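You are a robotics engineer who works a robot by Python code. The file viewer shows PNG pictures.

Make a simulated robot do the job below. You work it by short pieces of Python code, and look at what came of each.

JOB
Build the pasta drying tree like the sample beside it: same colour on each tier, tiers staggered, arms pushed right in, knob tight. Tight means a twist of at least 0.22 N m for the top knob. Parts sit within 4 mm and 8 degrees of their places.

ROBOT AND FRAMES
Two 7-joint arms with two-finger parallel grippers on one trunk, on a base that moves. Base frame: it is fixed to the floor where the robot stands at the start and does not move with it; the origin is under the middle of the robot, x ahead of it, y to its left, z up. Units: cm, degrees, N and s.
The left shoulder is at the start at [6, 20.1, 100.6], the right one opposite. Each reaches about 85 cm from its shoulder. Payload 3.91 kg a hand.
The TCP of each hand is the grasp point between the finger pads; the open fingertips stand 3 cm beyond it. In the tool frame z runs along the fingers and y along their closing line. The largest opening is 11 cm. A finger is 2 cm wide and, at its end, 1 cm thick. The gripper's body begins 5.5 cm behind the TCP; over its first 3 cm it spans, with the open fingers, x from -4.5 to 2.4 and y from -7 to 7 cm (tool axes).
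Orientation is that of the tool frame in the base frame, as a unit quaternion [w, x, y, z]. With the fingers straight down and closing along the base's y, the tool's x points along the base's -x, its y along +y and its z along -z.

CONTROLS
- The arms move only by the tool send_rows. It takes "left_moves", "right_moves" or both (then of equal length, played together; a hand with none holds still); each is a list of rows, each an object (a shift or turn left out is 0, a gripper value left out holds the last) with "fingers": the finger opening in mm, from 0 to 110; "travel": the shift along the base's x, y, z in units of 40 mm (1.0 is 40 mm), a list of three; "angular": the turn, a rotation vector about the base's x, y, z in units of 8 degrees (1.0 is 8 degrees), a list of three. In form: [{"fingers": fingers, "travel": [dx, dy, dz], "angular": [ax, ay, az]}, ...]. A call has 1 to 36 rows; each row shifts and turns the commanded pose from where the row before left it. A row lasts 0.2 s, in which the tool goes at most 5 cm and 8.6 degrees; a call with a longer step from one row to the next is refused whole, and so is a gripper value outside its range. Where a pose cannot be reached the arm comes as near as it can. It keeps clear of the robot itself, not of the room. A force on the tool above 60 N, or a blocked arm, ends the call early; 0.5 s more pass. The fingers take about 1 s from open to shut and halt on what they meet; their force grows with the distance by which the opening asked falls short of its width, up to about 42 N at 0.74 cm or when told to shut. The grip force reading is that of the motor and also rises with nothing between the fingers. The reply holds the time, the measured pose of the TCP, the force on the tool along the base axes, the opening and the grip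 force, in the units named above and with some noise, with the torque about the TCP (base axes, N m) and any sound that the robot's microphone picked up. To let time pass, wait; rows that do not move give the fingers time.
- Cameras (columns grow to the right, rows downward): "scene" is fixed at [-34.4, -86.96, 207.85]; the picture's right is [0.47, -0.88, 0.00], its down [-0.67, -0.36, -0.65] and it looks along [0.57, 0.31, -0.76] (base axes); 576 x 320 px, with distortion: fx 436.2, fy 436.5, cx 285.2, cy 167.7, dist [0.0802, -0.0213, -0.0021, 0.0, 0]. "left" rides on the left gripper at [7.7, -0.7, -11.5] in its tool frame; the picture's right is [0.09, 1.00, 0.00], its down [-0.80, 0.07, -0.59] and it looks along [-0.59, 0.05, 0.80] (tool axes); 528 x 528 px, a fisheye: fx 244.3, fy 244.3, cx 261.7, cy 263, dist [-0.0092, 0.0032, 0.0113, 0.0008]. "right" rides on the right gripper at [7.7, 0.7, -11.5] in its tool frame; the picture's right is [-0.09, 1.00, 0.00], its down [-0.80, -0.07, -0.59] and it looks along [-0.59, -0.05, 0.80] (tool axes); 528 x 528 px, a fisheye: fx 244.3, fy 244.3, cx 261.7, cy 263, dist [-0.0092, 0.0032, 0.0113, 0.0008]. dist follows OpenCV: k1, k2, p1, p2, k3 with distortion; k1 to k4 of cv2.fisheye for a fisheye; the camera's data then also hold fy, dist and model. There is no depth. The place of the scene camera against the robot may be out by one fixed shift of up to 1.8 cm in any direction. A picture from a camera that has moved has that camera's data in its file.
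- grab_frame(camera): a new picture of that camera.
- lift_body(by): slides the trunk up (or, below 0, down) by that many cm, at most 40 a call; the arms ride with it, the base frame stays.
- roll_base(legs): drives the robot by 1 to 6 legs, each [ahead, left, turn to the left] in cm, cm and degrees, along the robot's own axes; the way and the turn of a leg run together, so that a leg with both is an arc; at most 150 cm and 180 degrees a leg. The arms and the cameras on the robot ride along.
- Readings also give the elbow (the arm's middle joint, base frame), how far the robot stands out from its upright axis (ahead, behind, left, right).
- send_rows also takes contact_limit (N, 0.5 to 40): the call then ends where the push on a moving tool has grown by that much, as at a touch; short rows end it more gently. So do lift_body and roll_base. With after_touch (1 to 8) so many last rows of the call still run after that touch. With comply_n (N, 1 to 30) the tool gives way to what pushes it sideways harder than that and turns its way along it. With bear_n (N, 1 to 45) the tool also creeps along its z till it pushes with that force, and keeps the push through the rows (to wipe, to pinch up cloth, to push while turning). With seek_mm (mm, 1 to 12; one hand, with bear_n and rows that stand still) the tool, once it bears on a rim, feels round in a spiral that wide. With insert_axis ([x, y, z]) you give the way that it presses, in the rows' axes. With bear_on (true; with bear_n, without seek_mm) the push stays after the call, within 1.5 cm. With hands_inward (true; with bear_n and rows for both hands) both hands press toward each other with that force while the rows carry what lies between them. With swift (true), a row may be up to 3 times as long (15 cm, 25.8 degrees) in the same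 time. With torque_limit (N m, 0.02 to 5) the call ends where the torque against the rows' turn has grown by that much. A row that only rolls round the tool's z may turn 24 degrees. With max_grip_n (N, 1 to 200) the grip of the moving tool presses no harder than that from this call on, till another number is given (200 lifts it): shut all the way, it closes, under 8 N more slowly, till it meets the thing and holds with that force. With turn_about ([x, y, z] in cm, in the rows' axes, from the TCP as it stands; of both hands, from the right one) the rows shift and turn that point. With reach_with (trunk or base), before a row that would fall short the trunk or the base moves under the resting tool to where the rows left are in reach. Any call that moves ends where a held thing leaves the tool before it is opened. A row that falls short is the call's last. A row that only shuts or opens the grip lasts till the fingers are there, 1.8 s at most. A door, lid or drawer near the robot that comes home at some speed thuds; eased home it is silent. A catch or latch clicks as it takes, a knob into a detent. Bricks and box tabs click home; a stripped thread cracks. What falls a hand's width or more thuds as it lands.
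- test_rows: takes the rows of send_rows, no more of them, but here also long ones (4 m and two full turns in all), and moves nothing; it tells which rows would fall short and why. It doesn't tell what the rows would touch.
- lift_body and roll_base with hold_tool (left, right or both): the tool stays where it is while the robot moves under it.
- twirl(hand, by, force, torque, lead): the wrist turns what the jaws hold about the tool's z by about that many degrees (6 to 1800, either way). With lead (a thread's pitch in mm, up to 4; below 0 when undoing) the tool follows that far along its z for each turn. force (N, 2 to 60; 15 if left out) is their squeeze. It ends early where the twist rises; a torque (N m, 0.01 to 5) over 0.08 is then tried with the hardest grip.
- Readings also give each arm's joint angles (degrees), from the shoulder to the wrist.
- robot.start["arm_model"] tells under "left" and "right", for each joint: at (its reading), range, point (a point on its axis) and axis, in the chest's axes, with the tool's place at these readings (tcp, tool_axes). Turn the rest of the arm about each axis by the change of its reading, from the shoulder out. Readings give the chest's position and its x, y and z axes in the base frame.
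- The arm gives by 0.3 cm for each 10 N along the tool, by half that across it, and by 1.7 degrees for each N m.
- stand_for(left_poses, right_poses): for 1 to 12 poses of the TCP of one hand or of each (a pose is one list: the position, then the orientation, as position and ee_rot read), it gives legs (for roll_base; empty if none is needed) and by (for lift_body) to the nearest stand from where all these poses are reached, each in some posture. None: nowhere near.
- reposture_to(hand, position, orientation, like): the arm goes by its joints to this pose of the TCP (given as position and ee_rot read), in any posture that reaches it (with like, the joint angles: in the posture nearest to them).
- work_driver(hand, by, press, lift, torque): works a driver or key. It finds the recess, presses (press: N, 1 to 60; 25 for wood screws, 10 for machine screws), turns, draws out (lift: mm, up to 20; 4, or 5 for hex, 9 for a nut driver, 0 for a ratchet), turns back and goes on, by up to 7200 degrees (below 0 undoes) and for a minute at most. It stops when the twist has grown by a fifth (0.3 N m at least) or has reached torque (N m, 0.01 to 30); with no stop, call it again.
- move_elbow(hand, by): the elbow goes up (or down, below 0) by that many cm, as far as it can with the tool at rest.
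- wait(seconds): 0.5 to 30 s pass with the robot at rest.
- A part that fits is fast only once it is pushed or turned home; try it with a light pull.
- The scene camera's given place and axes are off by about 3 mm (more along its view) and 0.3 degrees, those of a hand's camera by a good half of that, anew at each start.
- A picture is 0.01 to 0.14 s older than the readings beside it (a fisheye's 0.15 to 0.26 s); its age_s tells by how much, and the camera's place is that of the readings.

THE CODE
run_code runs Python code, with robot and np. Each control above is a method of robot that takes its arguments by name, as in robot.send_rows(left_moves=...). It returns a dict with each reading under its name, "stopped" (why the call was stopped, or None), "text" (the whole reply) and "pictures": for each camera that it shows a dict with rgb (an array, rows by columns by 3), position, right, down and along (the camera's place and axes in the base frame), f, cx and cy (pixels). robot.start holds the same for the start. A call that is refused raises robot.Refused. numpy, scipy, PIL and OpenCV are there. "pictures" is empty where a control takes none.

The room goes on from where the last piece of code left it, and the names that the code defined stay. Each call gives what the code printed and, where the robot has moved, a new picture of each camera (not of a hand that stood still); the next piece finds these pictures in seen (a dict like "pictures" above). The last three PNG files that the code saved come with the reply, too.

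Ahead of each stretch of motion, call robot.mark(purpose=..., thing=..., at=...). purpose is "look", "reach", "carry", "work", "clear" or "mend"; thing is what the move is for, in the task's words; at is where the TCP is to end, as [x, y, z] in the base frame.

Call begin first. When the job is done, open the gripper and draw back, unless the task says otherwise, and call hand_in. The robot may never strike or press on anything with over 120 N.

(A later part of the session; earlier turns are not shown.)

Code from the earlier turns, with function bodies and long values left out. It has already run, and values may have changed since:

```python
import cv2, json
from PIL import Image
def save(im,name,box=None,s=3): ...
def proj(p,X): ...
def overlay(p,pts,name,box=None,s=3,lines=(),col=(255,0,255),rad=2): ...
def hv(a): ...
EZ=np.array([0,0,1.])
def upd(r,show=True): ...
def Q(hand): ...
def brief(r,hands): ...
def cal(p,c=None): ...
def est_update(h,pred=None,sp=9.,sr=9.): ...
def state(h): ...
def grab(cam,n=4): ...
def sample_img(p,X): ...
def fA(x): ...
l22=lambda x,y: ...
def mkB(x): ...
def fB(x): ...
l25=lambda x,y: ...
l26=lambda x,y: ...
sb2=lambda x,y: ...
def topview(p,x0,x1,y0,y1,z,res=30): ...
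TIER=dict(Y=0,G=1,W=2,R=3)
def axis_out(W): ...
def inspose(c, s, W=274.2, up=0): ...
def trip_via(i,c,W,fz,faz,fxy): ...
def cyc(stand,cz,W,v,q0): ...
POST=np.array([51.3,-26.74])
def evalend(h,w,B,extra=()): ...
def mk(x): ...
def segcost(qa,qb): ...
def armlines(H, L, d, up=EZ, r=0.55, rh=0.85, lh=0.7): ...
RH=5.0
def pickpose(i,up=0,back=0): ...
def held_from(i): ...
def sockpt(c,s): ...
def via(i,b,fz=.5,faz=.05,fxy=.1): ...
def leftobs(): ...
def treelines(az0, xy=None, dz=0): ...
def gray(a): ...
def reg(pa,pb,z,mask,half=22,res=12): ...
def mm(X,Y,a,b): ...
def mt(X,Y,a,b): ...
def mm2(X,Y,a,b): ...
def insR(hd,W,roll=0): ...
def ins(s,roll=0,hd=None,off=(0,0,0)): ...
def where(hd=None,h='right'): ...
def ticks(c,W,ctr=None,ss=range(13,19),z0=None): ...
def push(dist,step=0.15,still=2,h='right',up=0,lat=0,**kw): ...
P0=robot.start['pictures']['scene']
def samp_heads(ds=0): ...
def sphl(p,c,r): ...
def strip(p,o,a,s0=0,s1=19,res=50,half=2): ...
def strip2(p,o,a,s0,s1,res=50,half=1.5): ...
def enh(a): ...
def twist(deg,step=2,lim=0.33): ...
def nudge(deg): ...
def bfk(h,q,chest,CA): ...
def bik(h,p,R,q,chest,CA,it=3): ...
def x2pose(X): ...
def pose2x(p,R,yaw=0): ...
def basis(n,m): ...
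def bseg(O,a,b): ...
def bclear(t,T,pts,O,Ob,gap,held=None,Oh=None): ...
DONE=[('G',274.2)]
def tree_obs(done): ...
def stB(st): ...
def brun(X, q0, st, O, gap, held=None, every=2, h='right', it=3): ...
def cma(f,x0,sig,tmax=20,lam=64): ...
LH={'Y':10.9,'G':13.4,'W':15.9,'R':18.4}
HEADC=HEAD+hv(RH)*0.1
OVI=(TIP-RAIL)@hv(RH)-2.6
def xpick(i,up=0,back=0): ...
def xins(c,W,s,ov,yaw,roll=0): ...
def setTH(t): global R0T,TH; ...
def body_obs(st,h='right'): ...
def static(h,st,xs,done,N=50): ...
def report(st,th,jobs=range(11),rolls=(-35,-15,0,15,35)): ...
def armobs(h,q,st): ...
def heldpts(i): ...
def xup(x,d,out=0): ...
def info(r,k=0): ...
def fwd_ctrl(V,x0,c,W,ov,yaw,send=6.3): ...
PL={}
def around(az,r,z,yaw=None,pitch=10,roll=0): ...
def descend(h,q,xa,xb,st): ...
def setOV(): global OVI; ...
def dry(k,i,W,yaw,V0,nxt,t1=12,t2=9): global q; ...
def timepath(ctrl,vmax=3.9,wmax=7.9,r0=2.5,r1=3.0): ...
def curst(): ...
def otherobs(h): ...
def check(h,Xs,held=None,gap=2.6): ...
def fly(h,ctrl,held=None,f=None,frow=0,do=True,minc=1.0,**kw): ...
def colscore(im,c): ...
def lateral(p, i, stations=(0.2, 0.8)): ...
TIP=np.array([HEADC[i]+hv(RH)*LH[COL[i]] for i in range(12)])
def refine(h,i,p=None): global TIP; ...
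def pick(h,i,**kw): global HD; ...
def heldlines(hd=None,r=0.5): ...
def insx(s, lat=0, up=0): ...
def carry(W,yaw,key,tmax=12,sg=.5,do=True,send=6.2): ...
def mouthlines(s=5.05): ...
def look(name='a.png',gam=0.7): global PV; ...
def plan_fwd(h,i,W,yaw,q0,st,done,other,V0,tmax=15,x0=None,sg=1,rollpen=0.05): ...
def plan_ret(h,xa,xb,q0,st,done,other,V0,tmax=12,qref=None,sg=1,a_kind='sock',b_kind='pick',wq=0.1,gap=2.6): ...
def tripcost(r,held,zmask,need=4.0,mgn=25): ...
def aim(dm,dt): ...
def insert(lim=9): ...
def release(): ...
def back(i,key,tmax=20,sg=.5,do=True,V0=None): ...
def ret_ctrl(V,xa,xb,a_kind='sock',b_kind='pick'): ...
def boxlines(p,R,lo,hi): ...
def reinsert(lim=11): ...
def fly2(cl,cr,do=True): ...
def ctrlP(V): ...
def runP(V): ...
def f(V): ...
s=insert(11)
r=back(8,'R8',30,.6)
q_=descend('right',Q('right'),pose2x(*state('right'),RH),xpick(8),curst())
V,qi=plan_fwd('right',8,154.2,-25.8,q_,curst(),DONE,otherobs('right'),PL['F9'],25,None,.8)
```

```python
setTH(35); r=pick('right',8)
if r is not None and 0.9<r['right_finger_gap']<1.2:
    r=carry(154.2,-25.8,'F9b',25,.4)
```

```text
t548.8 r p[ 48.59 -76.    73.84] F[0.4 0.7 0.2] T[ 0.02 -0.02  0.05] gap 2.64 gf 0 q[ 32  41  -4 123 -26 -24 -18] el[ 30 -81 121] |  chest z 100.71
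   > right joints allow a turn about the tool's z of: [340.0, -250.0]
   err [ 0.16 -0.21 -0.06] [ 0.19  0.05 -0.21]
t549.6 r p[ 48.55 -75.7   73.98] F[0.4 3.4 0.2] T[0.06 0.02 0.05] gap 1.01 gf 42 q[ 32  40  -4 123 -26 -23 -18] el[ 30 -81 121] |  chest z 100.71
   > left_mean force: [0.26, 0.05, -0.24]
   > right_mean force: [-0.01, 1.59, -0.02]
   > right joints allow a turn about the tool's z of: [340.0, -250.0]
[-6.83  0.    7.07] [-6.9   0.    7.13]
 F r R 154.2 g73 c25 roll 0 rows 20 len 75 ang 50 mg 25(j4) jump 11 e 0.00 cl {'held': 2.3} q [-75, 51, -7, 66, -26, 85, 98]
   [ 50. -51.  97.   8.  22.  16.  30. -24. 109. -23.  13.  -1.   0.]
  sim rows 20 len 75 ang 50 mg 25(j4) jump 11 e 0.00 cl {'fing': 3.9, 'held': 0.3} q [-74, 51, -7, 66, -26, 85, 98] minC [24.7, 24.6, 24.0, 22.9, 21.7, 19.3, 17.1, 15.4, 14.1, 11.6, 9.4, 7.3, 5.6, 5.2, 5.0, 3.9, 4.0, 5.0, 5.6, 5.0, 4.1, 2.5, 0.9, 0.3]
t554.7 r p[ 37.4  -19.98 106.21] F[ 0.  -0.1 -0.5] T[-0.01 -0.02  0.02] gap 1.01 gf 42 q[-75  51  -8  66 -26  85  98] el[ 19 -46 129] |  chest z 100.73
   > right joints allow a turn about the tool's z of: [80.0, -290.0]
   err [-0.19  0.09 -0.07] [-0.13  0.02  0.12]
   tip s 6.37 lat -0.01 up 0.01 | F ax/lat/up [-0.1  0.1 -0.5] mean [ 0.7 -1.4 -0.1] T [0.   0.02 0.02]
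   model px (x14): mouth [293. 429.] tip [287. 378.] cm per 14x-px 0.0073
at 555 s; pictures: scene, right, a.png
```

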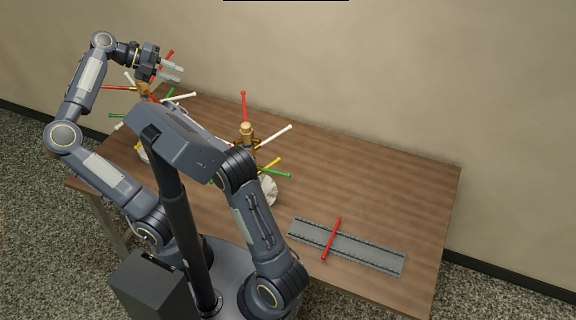

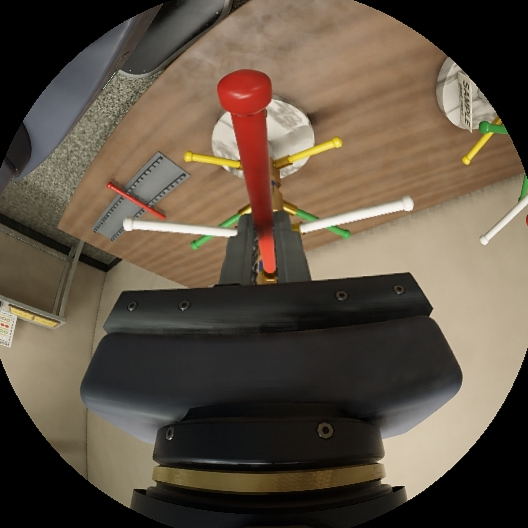

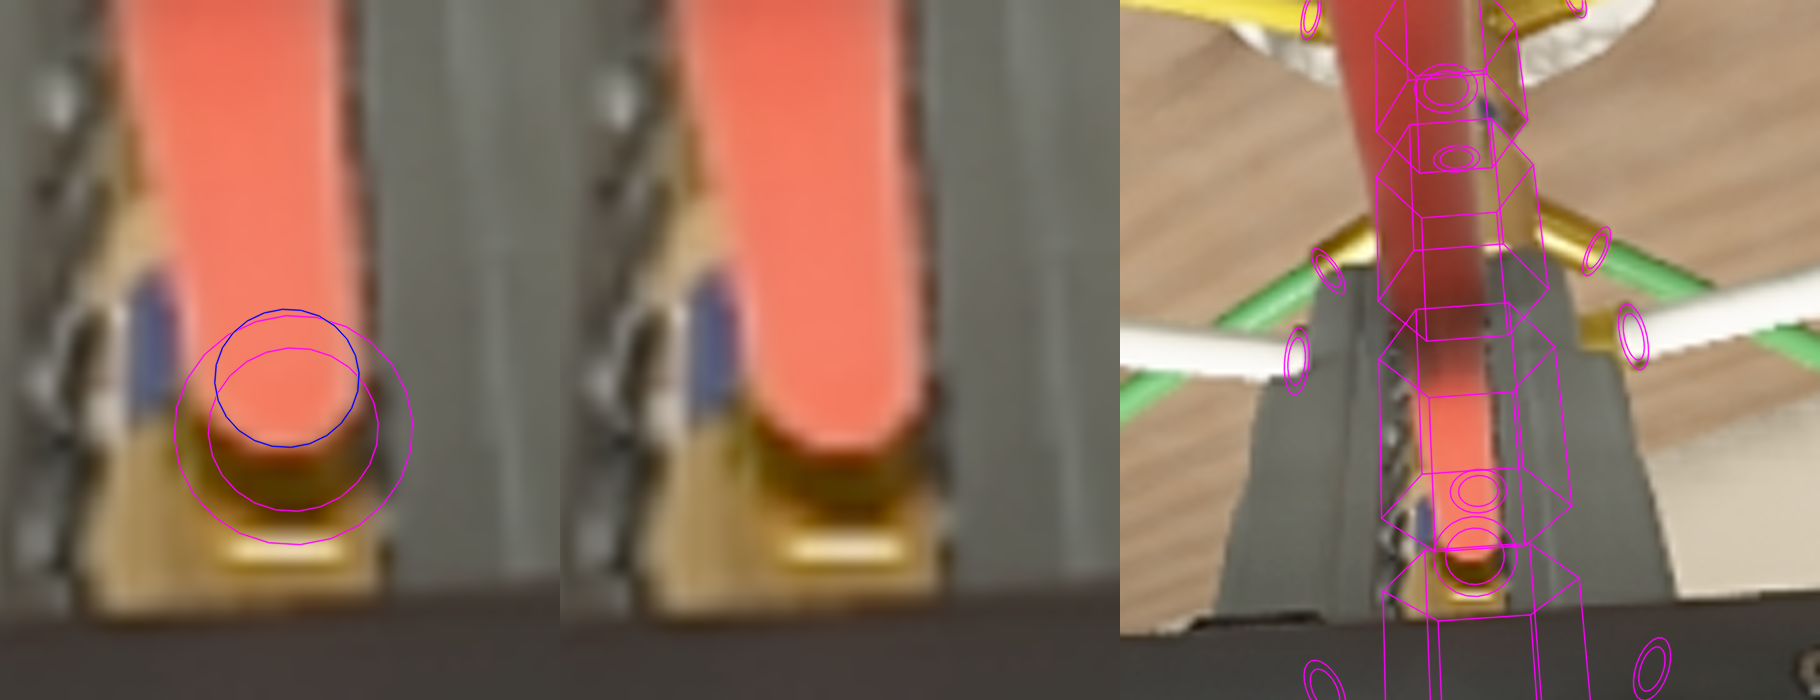

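```python
aim((-7,12),(-9,2)); s=insert(10)
if s>3: look()
```

```text
aim lat -0.01 up 0.08
t557.8 r p[ 40.95 -21.79 105.52] F[-3.3  1.8  2.1] T[-0.02  0.01 -0.05] gap 1.01 gf 42 q[-71  50  -9  68 -27  81  95] el[ 20 -46 129] |  chest z 100.73
   > right joints allow a turn about the tool's z of: [90.0, -280.0]
   > stopped in row 11 (right hand): the force on the tool changed by as much as was asked; the commanded pose now lies on the row's line, as far along as the tool got
   tip s 2.29 lat -0.03 up 0.00 | F ax/lat/up [ 4.1 -0.2  1.4] mean [ 4.1 -0.2  1.4] T [ 0.01 -0.   -0.05]
at 558 s; pictures: scene, right
```

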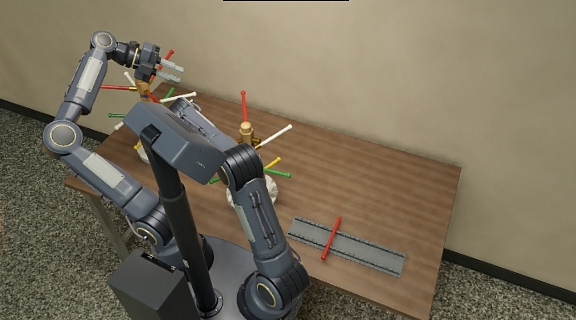

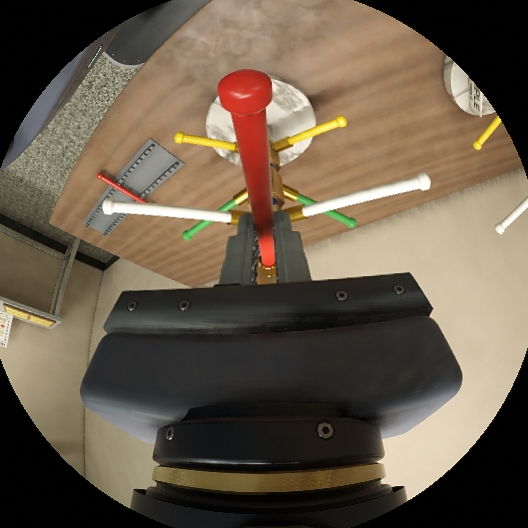

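```python
release(); est_update('right'); r=back(4,'R9',45,.8)
```

```text
t558.8 r p[ 41.27 -21.66 105.53] F[ 0.5 -0.2 -1. ] T[-0.01  0.    0.02] gap 2.65 gf 0 q[-71  50  -9  68 -27  81  95] el[ 20 -46 129] |  chest z 100.73
   > left_mean force: [0.22, -0.17, 0.03]
   > right_mean force: [-1.89, 0.51, 0.69]
   > right joints allow a turn about the tool's z of: [90.0, -280.0]
 R r g61 c34 rows 18 len 70 ang 45 mg 14(j4) jump 11 e 0.00 cl {'body': 3.8, 'fing': 1.6} q [-35, 56, -50, 136, -29, -40, 31]
   [ 54. -39. 119.  -5.   5.   9.  54. -51.  87.   4.   5.  18.]
  sim rows 18 len 69 ang 45 mg 14(j4) jump 11 e 0.01 cl {'body': 3.8, 'fing': -1.0} q [-36, 57, -51, 136, -30, -41, 33] minC [-1.0, -1.0, 1.0, 3.8, 4.2, 4.1, 4.6, 5.9, 7.4, 8.2, 8.7, 9.9, 7.0, 4.5, 4.1, 6.2, 8.0, 8.9, 11.0, 12.3, 12.6, 12.7]
t563.2 r p[ 46.79 -62.36  78.12] F[ 1.  -0.2  0. ] T[0.   0.02 0.01] gap 2.65 gf 0 q[-35  55 -50 137 -28 -40  30] el[ 35 -54 124] |  chest z 100.59
   > right joints allow a turn about the tool's z of: [310.0, -270.0]
   err [ 0.06 -0.05  0.26] [ 0.18 -0.24 -0.01]
  lateral [0.25 0.21 0.21] [np.float64(1.13), np.float64(1.06), np.float64(1.05)]
at 563 s; pictures: scene, right, a.png
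```

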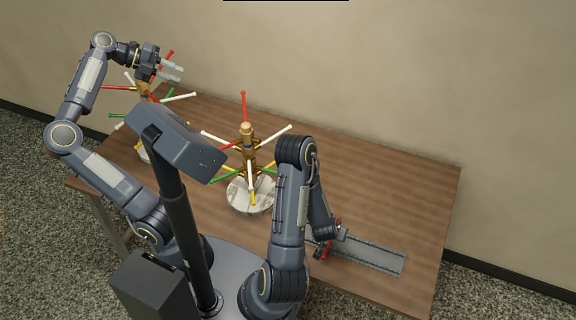

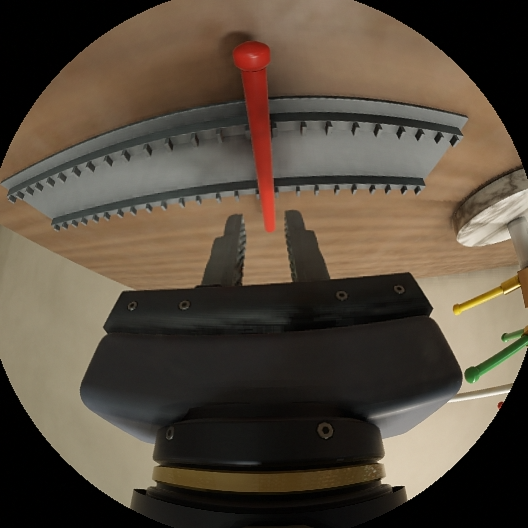

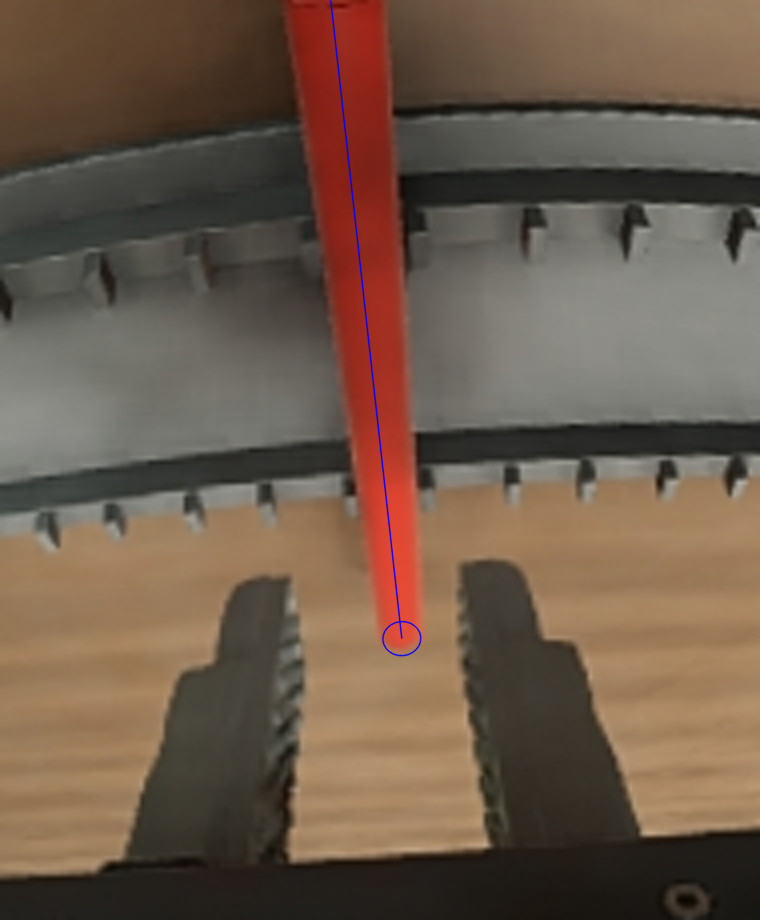

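```python
r=pick('right',4)
if r is not None and 0.9<r['right_finger_gap']<1.2:
    r=carry(274.2,94.2,'F10',35,.7)
```

```text
t564.3 r p[ 47.2  -62.18  73.69] F[-0.3 -0.1 -1. ] T[0.05 0.01 0.01] gap 2.65 gf 0 q[-32  66 -47 133 -24 -46  31] el[ 38 -51 119] |  chest z 100.76
   > right joints allow a turn about the tool's z of: [310.0, -260.0]
   err [ 0.01 -0.11 -0.2 ] [-0.06  0.12 -0.08]
t565.3 r p[ 47.19 -62.15  73.66] F[-0.3 -0.3 -0.4] T[0.03 0.04 0.01] gap 1.05 gf 42 q[-32  66 -47 133 -24 -46  31] el[ 38 -51 119] |  chest z 100.76
   > left_mean force: [-0.08, 0.0, -0.16]
   > right_mean force: [-0.11, 0.22, 0.13]
   > right joints allow a turn about the tool's z of: [310.0, -260.0]
[-7.06  0.    7.  ] [-6.94  0.    7.16]
 F r R 274.2 g62 c25 roll -0 rows 16 len 43 ang 98 mg 17(j4) jump 11 e 0.00 cl {'held': 2.5} q [-12, 30, 18, 82, -4, 69, -65]
   [ 62. -52.  92.  23.   4. -18.  57. -47.  97.  51.  21. -20.  -0.]
  sim rows 16 len 43 ang 98 mg 17(j4) jump 11 e 0.00 cl {'held': 0.4} q [-11, 30, 19, 82, -5, 69, -64] minC [13.7, 13.6, 13.1, 11.8, 9.3, 7.0, 5.6, 5.2, 5.6, 6.9, 7.3, 6.8, 6.7, 6.2, 5.9, 6.2, 4.1, 2.3, 1.0, 0.4]
t569.5 r p[ 52.43 -42.09 106.05] F[ 0.1  0.2 -0.6] T[0.   0.01 0.02] gap 1.05 gf 42 q[-13  29  17  83  -4  69 -65] el[ 28 -68 130] |  chest z 100.84
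   > right joints allow a turn about the tool's z of: [280.0, -140.0]
   err [-0.04  0.06 -0.07] [-0.21  0.11 -0.09]
   tip s 6.14 lat -0.02 up 0.02 | F ax/lat/up [-0.3  0.1 -0.6] mean [-0.2 -0.1  0.2] T [-0.01  0.    0.02]
   model px (x14): mouth [293. 422.] tip [289. 381.] cm per 14x-px 0.0073
at 570 s; pictures: scene, right, a.png
```

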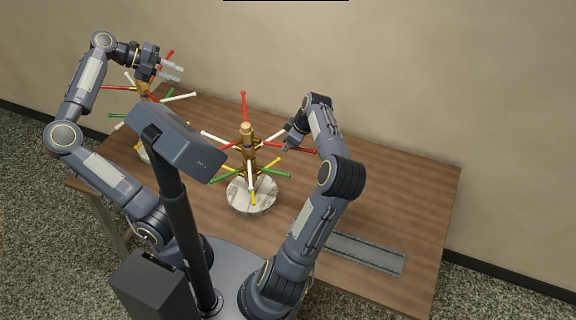

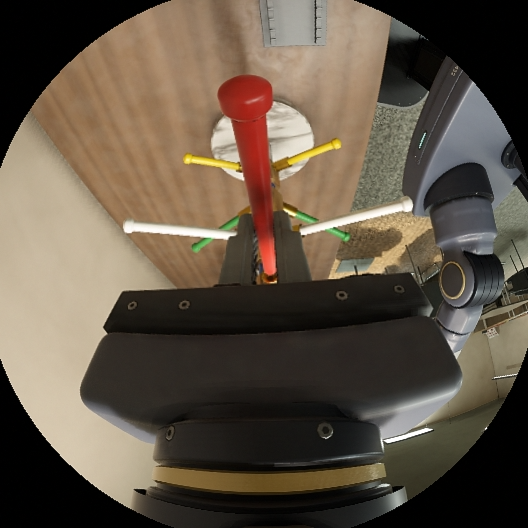

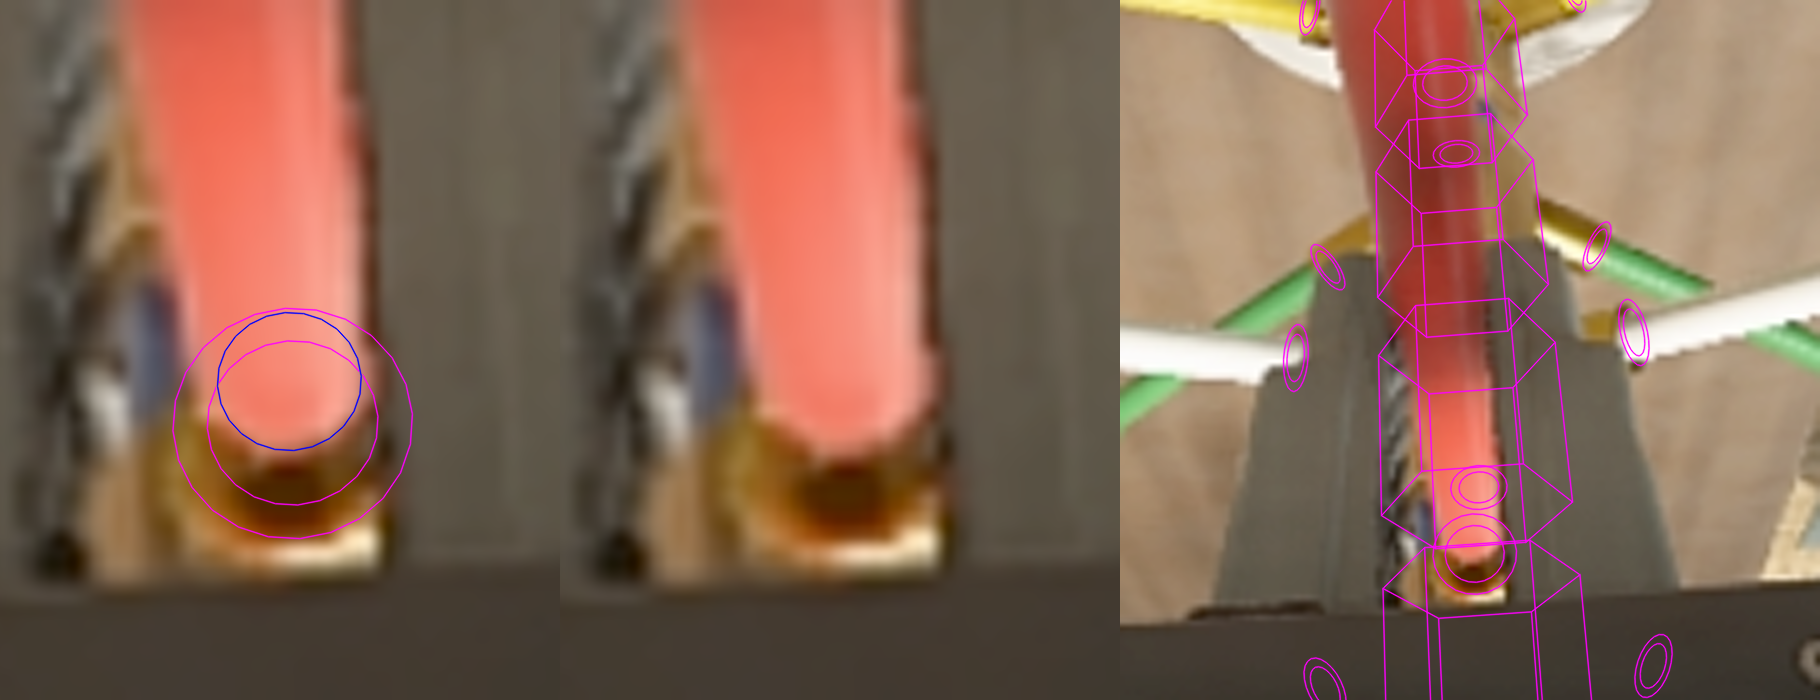

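```python
aim((-13,22),(-5,4)); s=insert(10)
if s>3: look()
```

```text
aim lat 0.07 up 0.13
t572.2 r p[ 52.35 -38.1  105.51] F[-2.7 -8.6 -0.2] T[-0.22  0.06  0.26] gap 1.05 gf 42 q[-17  33  17  80  -5  68 -61] el[ 29 -67 129] |  chest z 100.77
   > right joints allow a turn about the tool's z of: [270.0, -140.0]
   tip s 2.14 lat 0.10 up 0.11 | F ax/lat/up [ 8.2 -3.3 -1.7] mean [ 8.2 -3.3 -1.7] T [-0.03 -0.22  0.27]
at 572 s; pictures: scene, right
```

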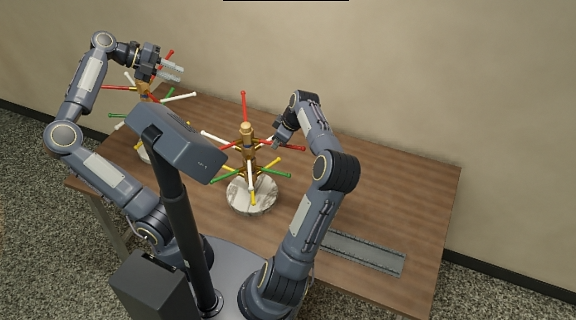

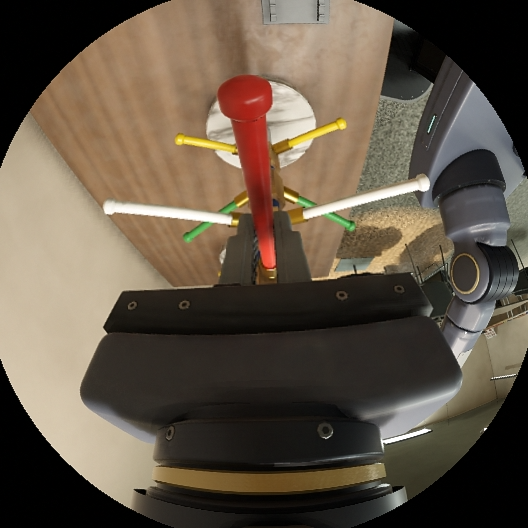

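```python
release(); est_update('right')
xa=pose2x(*state('right'),94.2); XE=np.array([46,-56,117,76,6,0.])
C=np.array([xa,xup(xa,2.5,.8),xup(xa,5.5,2),xup(xa,10,6)*.6+XE*.4,XE])
robot.mark(purpose='clear',thing='red arm',at=[float(v) for v in x2pose(XE)[0]])
r=fly('right',C)
RF=grab('right',10); LF=grab('left',10); SF=grab('scene',16)
def heads():
    return [(c,W,np.r_[POST,80.68+7*TIER[c]],axis_out(W)) for c,W in DONE]
SH_={'Y':13.2,'G':15.7,'W':18.2,'R':20.7}
def fin(p,name,s):
    p=cal(p); H=[o+a*SH_[c] for c,W,o,a in heads()]; u=proj(p,np.array(H+[np.r_[POST,70],np.r_[POST,109]])); lo=np.maximum(u.min(0)-20,0).astype(int); hi=(u.max(0)+20).astype(int)
    overlay(p,[],name,(lo[0],lo[1],hi[0],hi[1]),s,[sphl(p,h,0.85) for h in H],col=(0,0,255))
fin(RF,'a.png',5); fin(LF,'b.png',4); fin(SF,'c.png',7)
```

```text
t573.9 r p[ 52.39 -38.07 105.56] F[-0.4 -0.1  0. ] T[-0.04 -0.03  0.01] gap 2.55 gf 0 q[-17  33  17  80  -5  68 -61] el[ 29 -67 129] |  chest z 100.85
   > left_mean force: [-0.03, -0.1, 0.17]
   > right_mean force: [-0.35, -0.75, -0.53]
   > right joints allow a turn about the tool's z of: [270.0, -140.0]
  sim rows 7 len 26 ang 20 mg 30(j6) jump 6 e 0.00 cl {'body': 4.0, 'fing': -1.0} q [-2, 2, 12, 84, 6, 85, -63] minC [-1.0, -0.9, 0.6, 3.1, 5.0, 6.3, 7.6, 9.9, 11.9, 13.2, 13.7]
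t576.2 r p[ 45.66 -56.73 119.02] F[0.  0.5 0.3] T[0.03 0.   0.  ] gap 2.55 gf 0 q[ -3   2  12  85   6  84 -62] el[ 12 -73 132] |  chest z 100.85
   > right joints allow a turn about the tool's z of: [230.0, -110.0]
   err [-0.07  0.33 -0.05] [ 0.78 -0.31 -0.78]
at 576 s; pictures: scene, right, a.png, b.png, c.png
```

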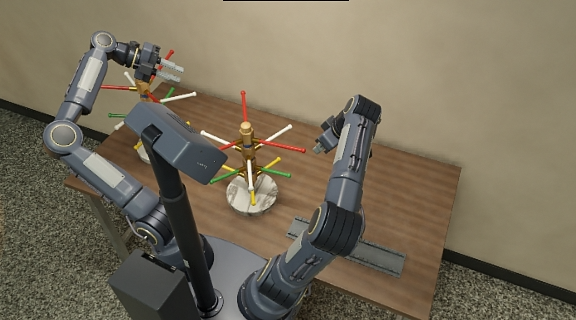

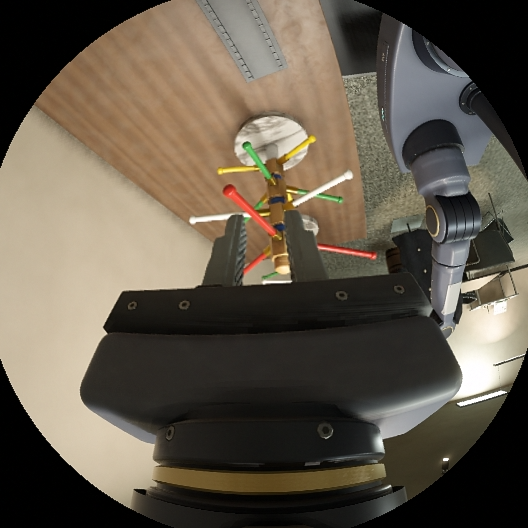

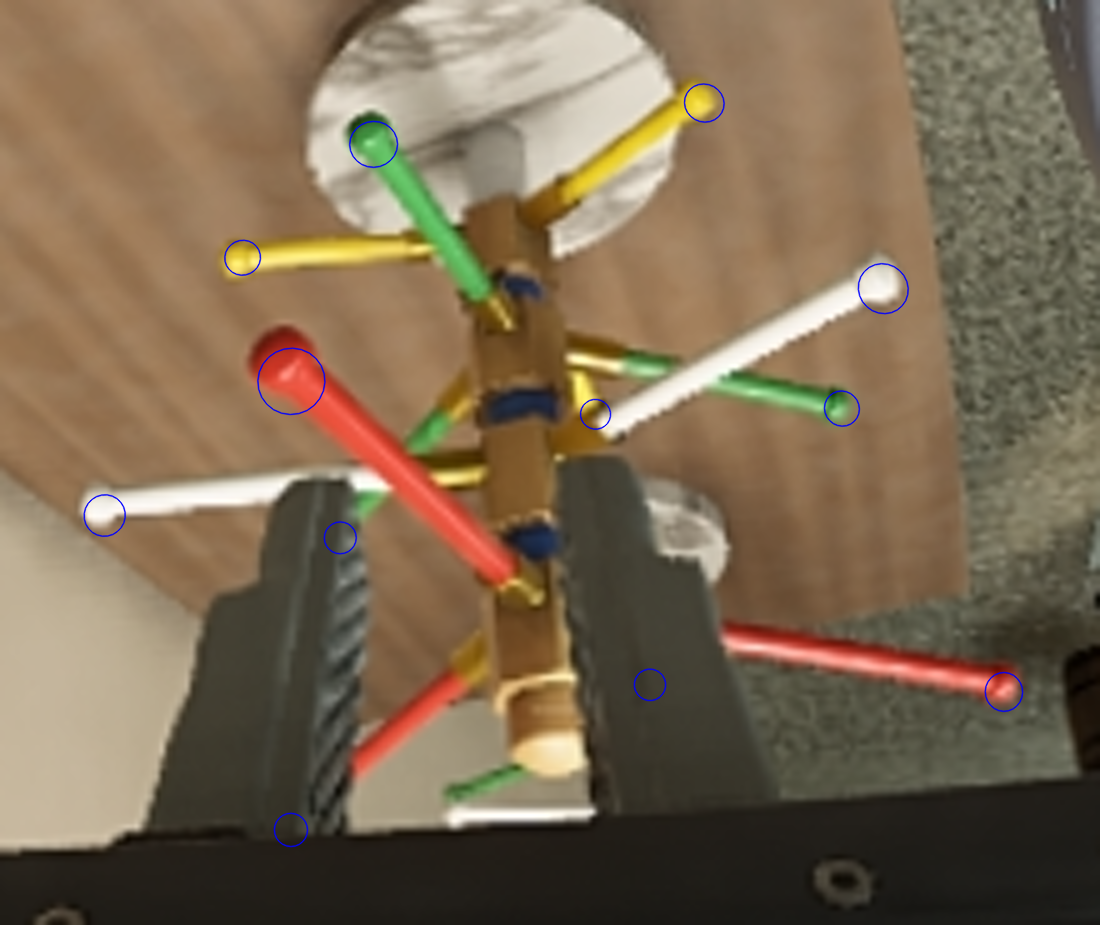

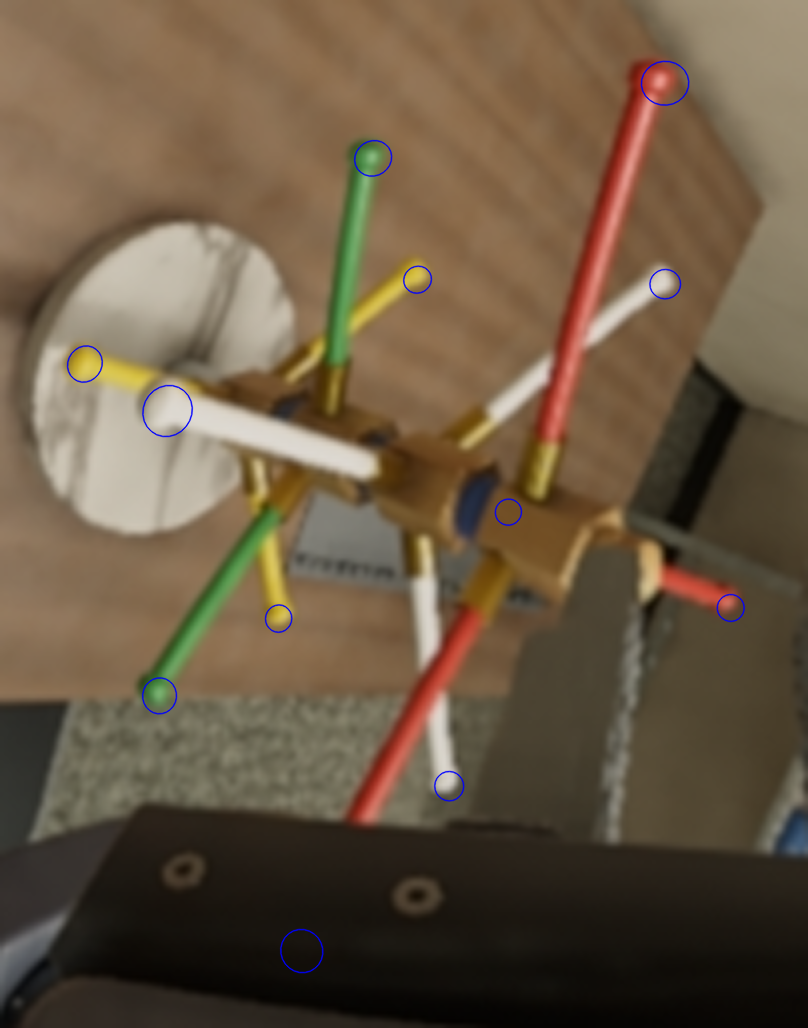

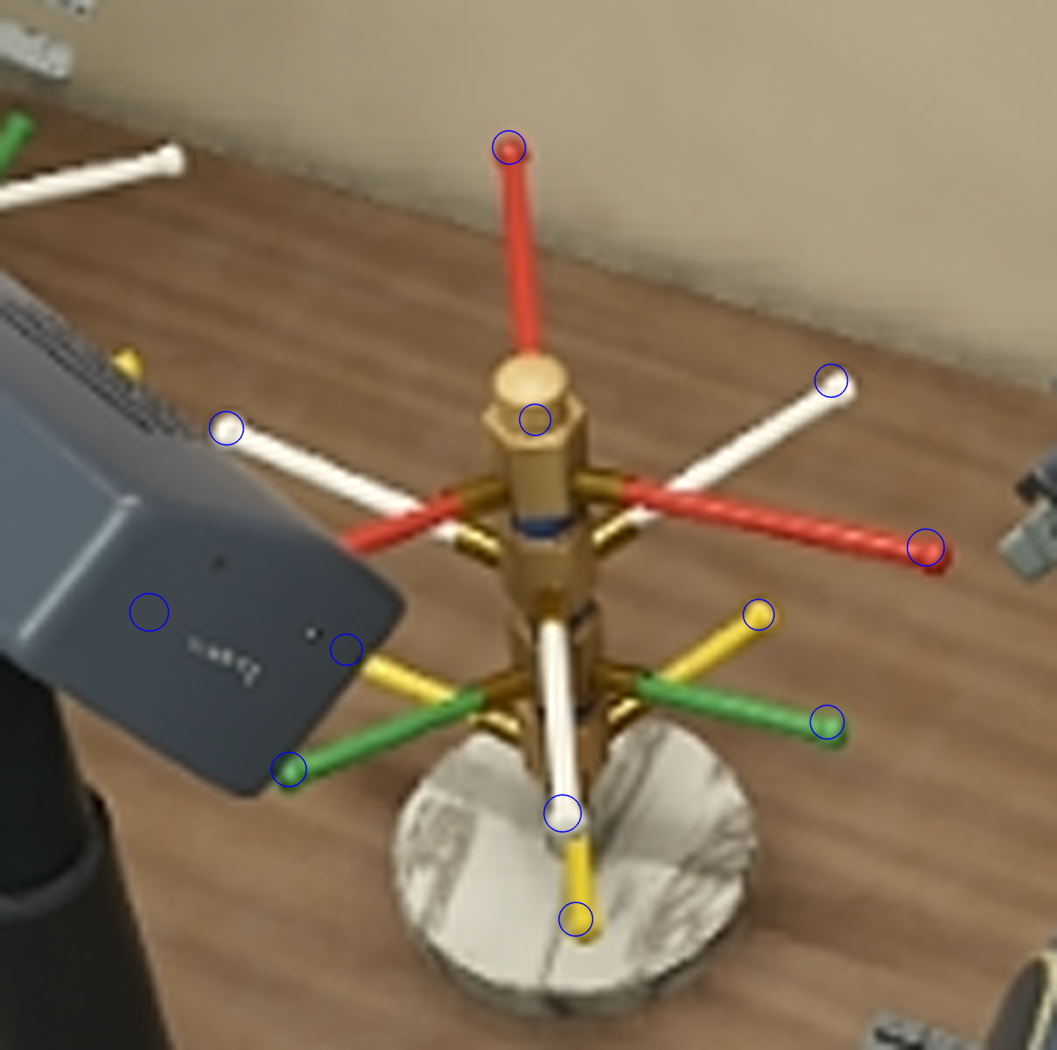

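```python
import io,contextlib
def bestview(o,a,c):
    out=[]
    for n,p in(('R',RF),('L',LF),('S',SF)):
        v=o+a*SH_[c]-np.array(p['position']); ang=np.degrees(np.arccos(abs(a@v)/np.linalg.norm(v)))
        X=o+a*(SH_[c]+np.linspace(-3,0.2,9))[:,None]; im=sample_img(cal(p),X[None]).astype(float)[0]; sc=colscore(im[None],c)[0]
        ok=(sc>{'R':.2,'G':.08,'Y':.12,'W':.5}[c]).mean()
        out.append((ok*np.sin(np.radians(ang))**2*(1 if n!='S' else .8),n,p,ang))
    return max(out,key=lambda v:v[0])
ims=[]
for c,W,o,a in sorted(heads(),key=lambda v:(TIER[v[0]],v[1])):
    a2=hv(W)*np.cos(np.radians(8.8))+EZ*np.sin(np.radians(8.8)); o2=o+a*4-a2*4; _,n,p,ang=bestview(o2,a2,c)
    with contextlib.redirect_stdout(io.StringIO()): im=strip(p,o2,a2,2,24,50,1.3)
    x=int((SH_[c]+0.7-2)*50); im[:,x:x+1]=(0,0,255); im[:,150:151]=(0,0,255); cv2.putText(im,'%s %.0f %s %.0f'%(c,W,n,ang),(5,120),0,0.7,(255,255,255),2); ims.append(im)
Image.fromarray(np.vstack(ims)).save('a.png')
b0=cv2.resize(P0['rgb'][40:175,70:205],None,fx=5,fy=5,interpolation=cv2.INTER_CUBIC); b1=cv2.resize(SF['rgb'][40:175,70:205],None,fx=5,fy=5,interpolation=cv2.INTER_CUBIC)
Image.fromarray(np.hstack([b0,b1])).save('b.png')
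Image.fromarray(np.vstack([cv2.resize(v['rgb'][110:300,170:460],None,fx=3.5,fy=3.5,interpolation=cv2.INTER_CUBIC) for v in(P0,SF)])).save('c.png')
```

```text
at 576 s; pictures: a.png, b.png, c.png
```

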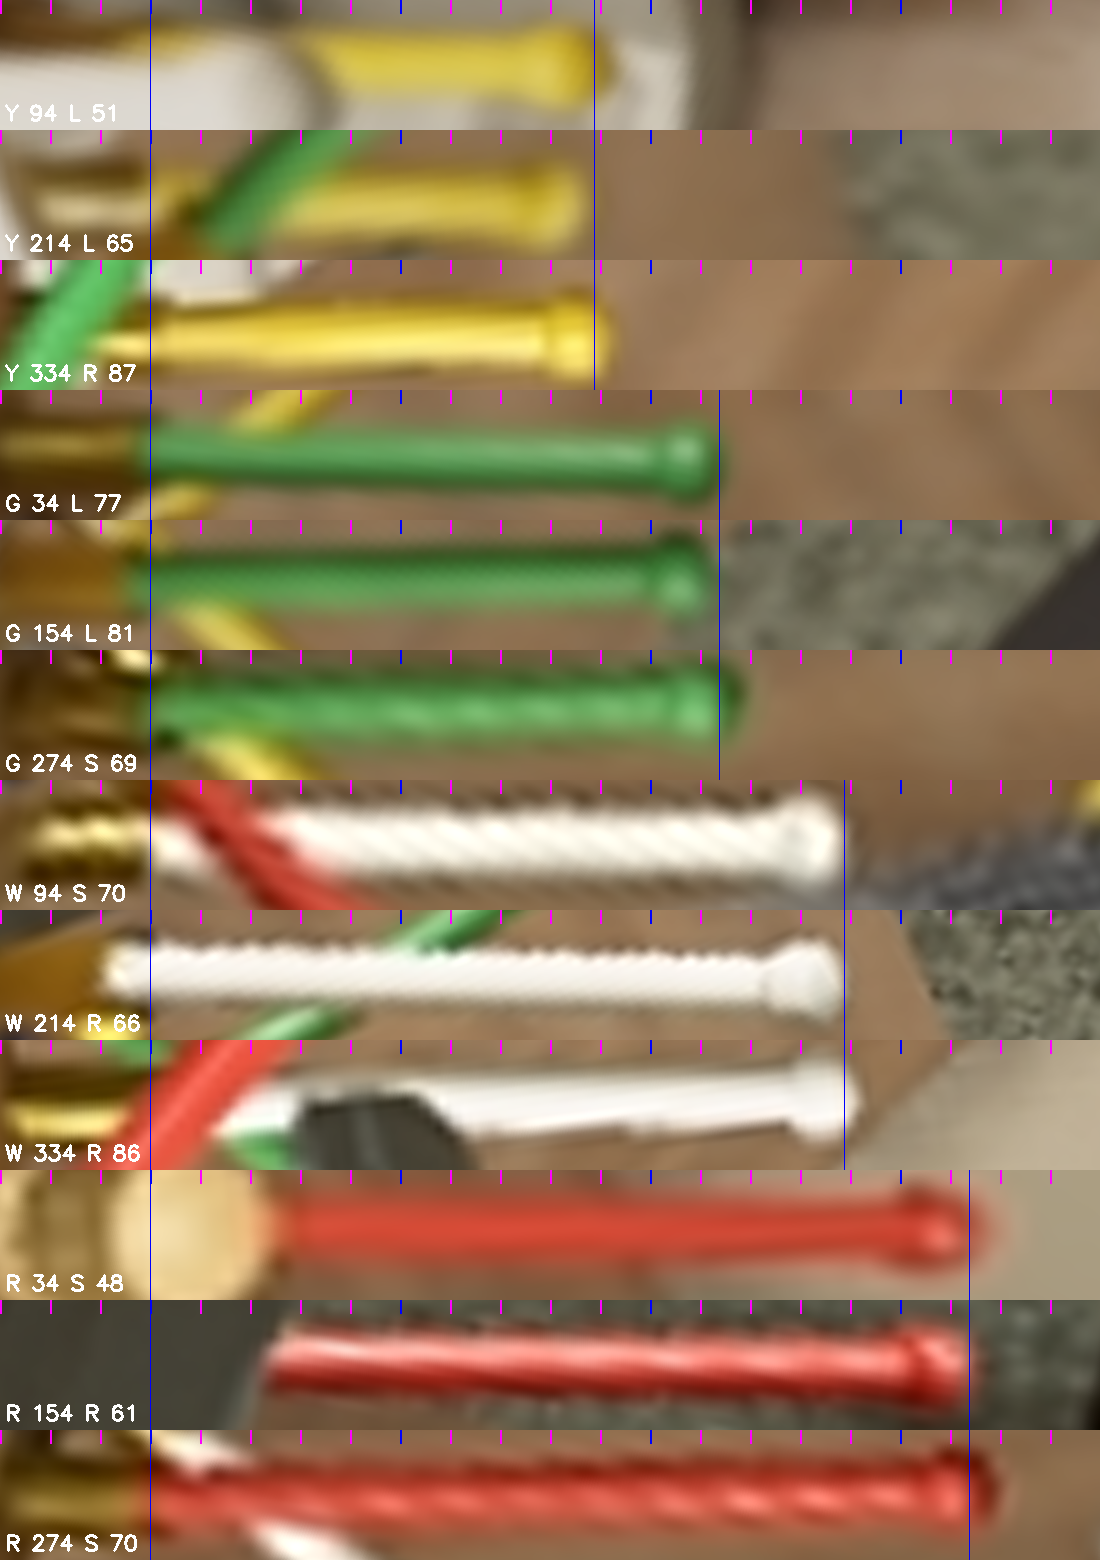

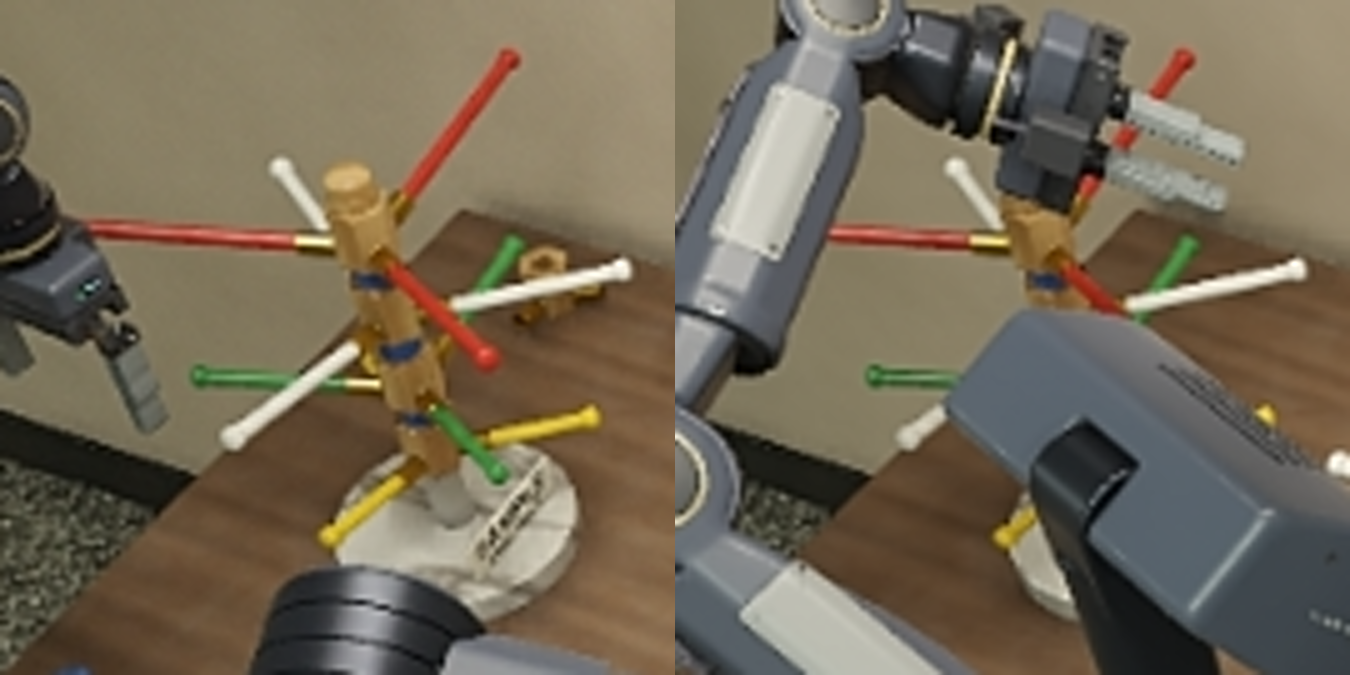

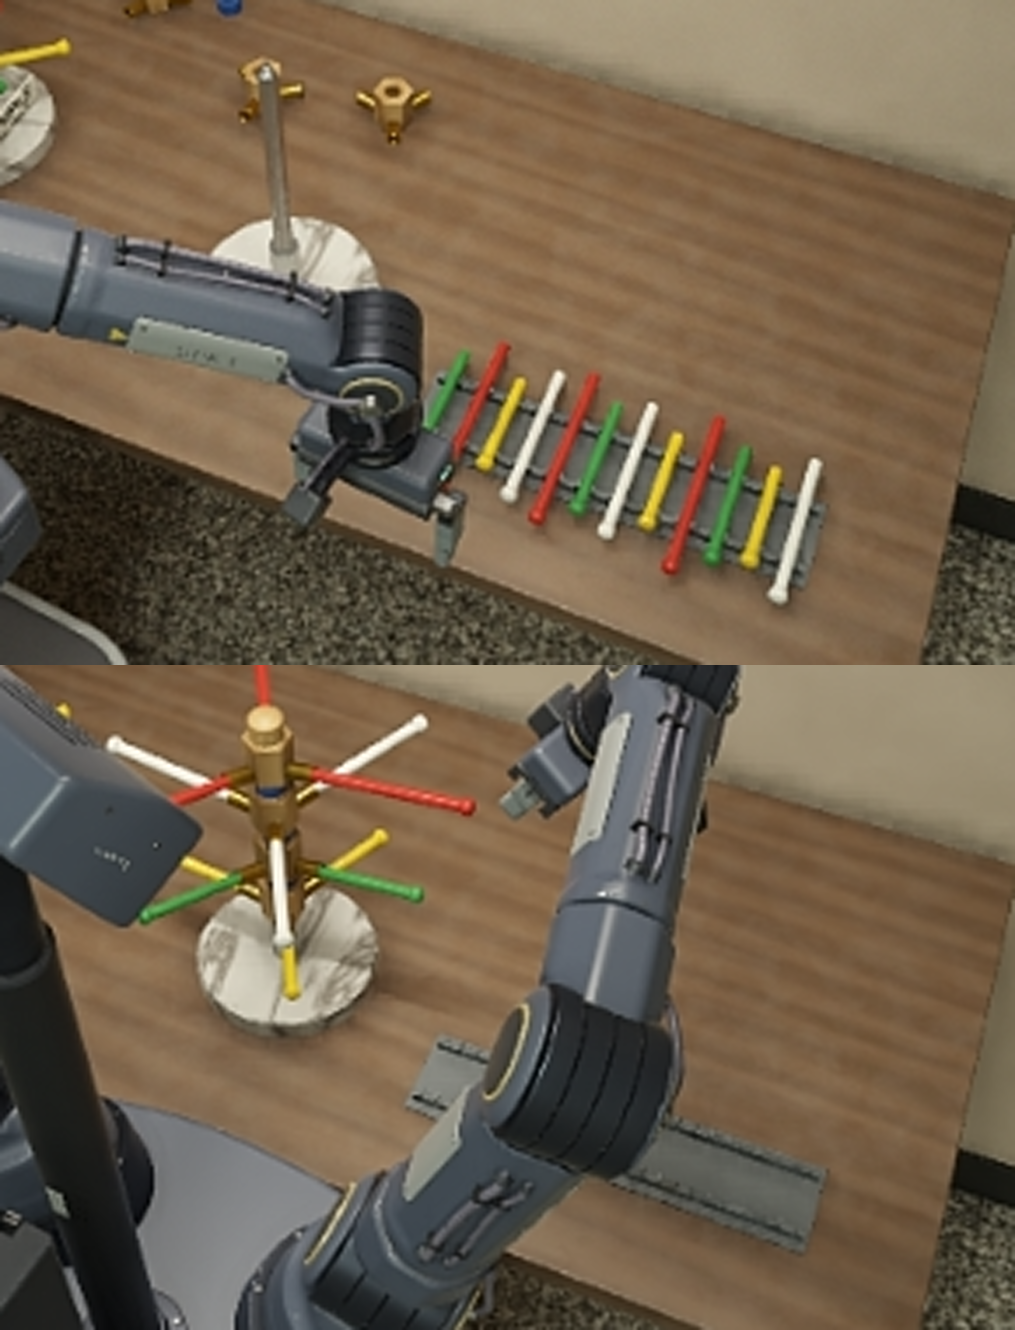

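```python
r=robot.wait(seconds=5); upd(r,False); brief(r,['left','right'])
S9=grab('scene',16); R9_=grab('right',10)
for A,B_,box in((SF,S9,(195,85,312,220)),(RF,R9_,(180,110,385,280))):
    a=A['rgb'][box[1]:box[3],box[0]:box[2]].astype(np.float32); b=B_['rgb'][box[1]:box[3],box[0]:box[2]].astype(np.float32)
    d=np.abs(cv2.GaussianBlur(a,(0,0),1)*b.mean()/a.mean()-cv2.GaussianBlur(b,(0,0),1)).max(2); print('largest change',d.max().round(1),'99.9%',np.percentile(d,99.9).round(1))
save(S9['rgb'],'a.png',(60,30,420,290),3)
```

```text
t581.2 l p[ 49.56  -1.82 121.43] F[ 0.2 -0.3 -0.2] T[0.   0.   0.02] gap 2.56 gf 0 q[  90   34   98   66    0   86 -148] el[ 12   6 121] | r p[ 45.69 -56.72 119.01] F[-0.2 -0.3 -1. ] T[-0.01 -0.04  0.04] gap 2.55 gf 0 q[ -3   2  12  85   6  84 -62] el[ 12 -73 132] |  chest z 100.85
   > left_mean force: [-0.04, -0.05, -0.01]
   > right_mean force: [0.09, -0.05, -0.07]
largest change 6.4 99.9% 2.4
largest change 75.9 99.9% 51.0
at 581 s; pictures: scene, a.png
```

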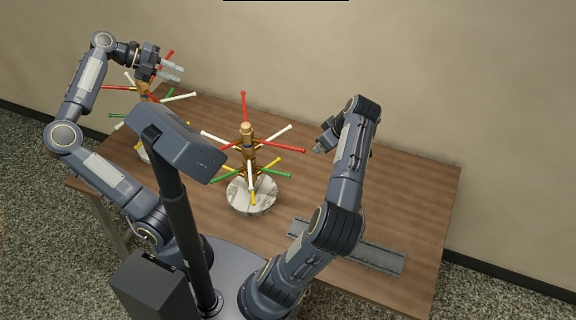

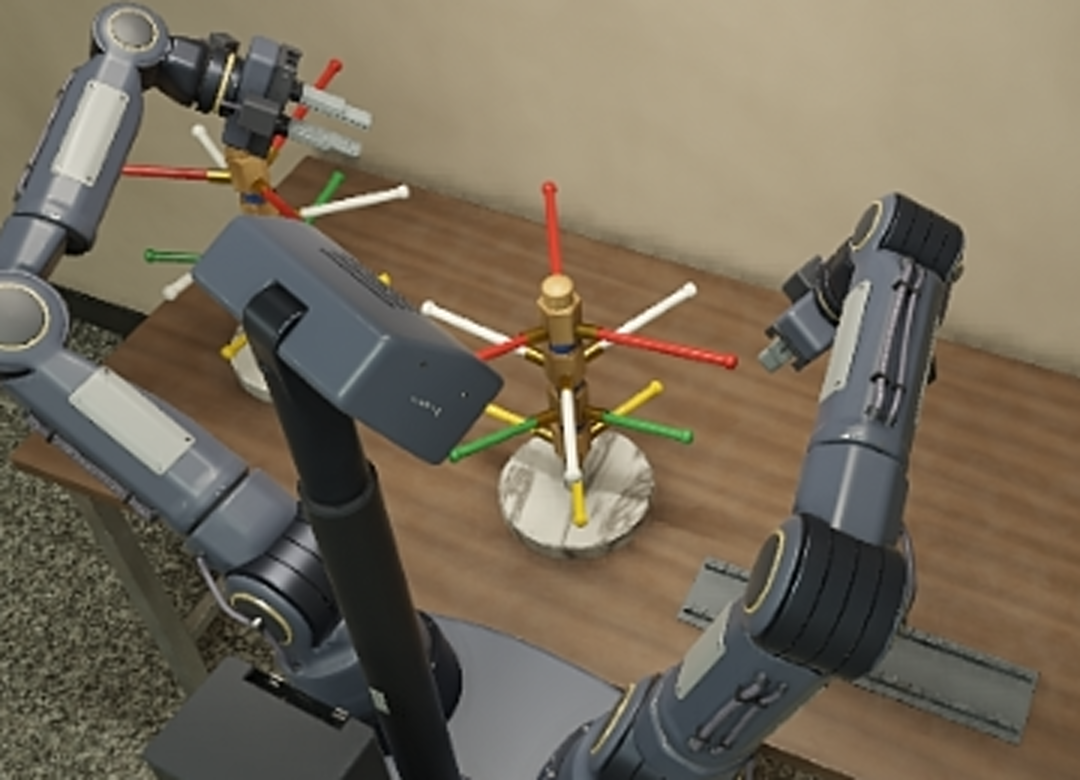

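```python
box=(180,110,385,280); a=RF['rgb'][box[1]:box[3],box[0]:box[2]].astype(np.float32); b=R9_['rgb'][box[1]:box[3],box[0]:box[2]].astype(np.float32)
print(cv2.phaseCorrelate(a[:95].mean(2),b[:95].mean(2)))
d=np.clip(128+(b-a)*1.5,0,255).astype(np.uint8); save(np.hstack([b.astype(np.uint8),d]),'a.png',s=4); fin(R9_,'b.png',5)
```

```text
((0.8976609413523278, 0.4341259018693506), 0.9847416449108242)
at 581 s; pictures: a.png, b.png
```

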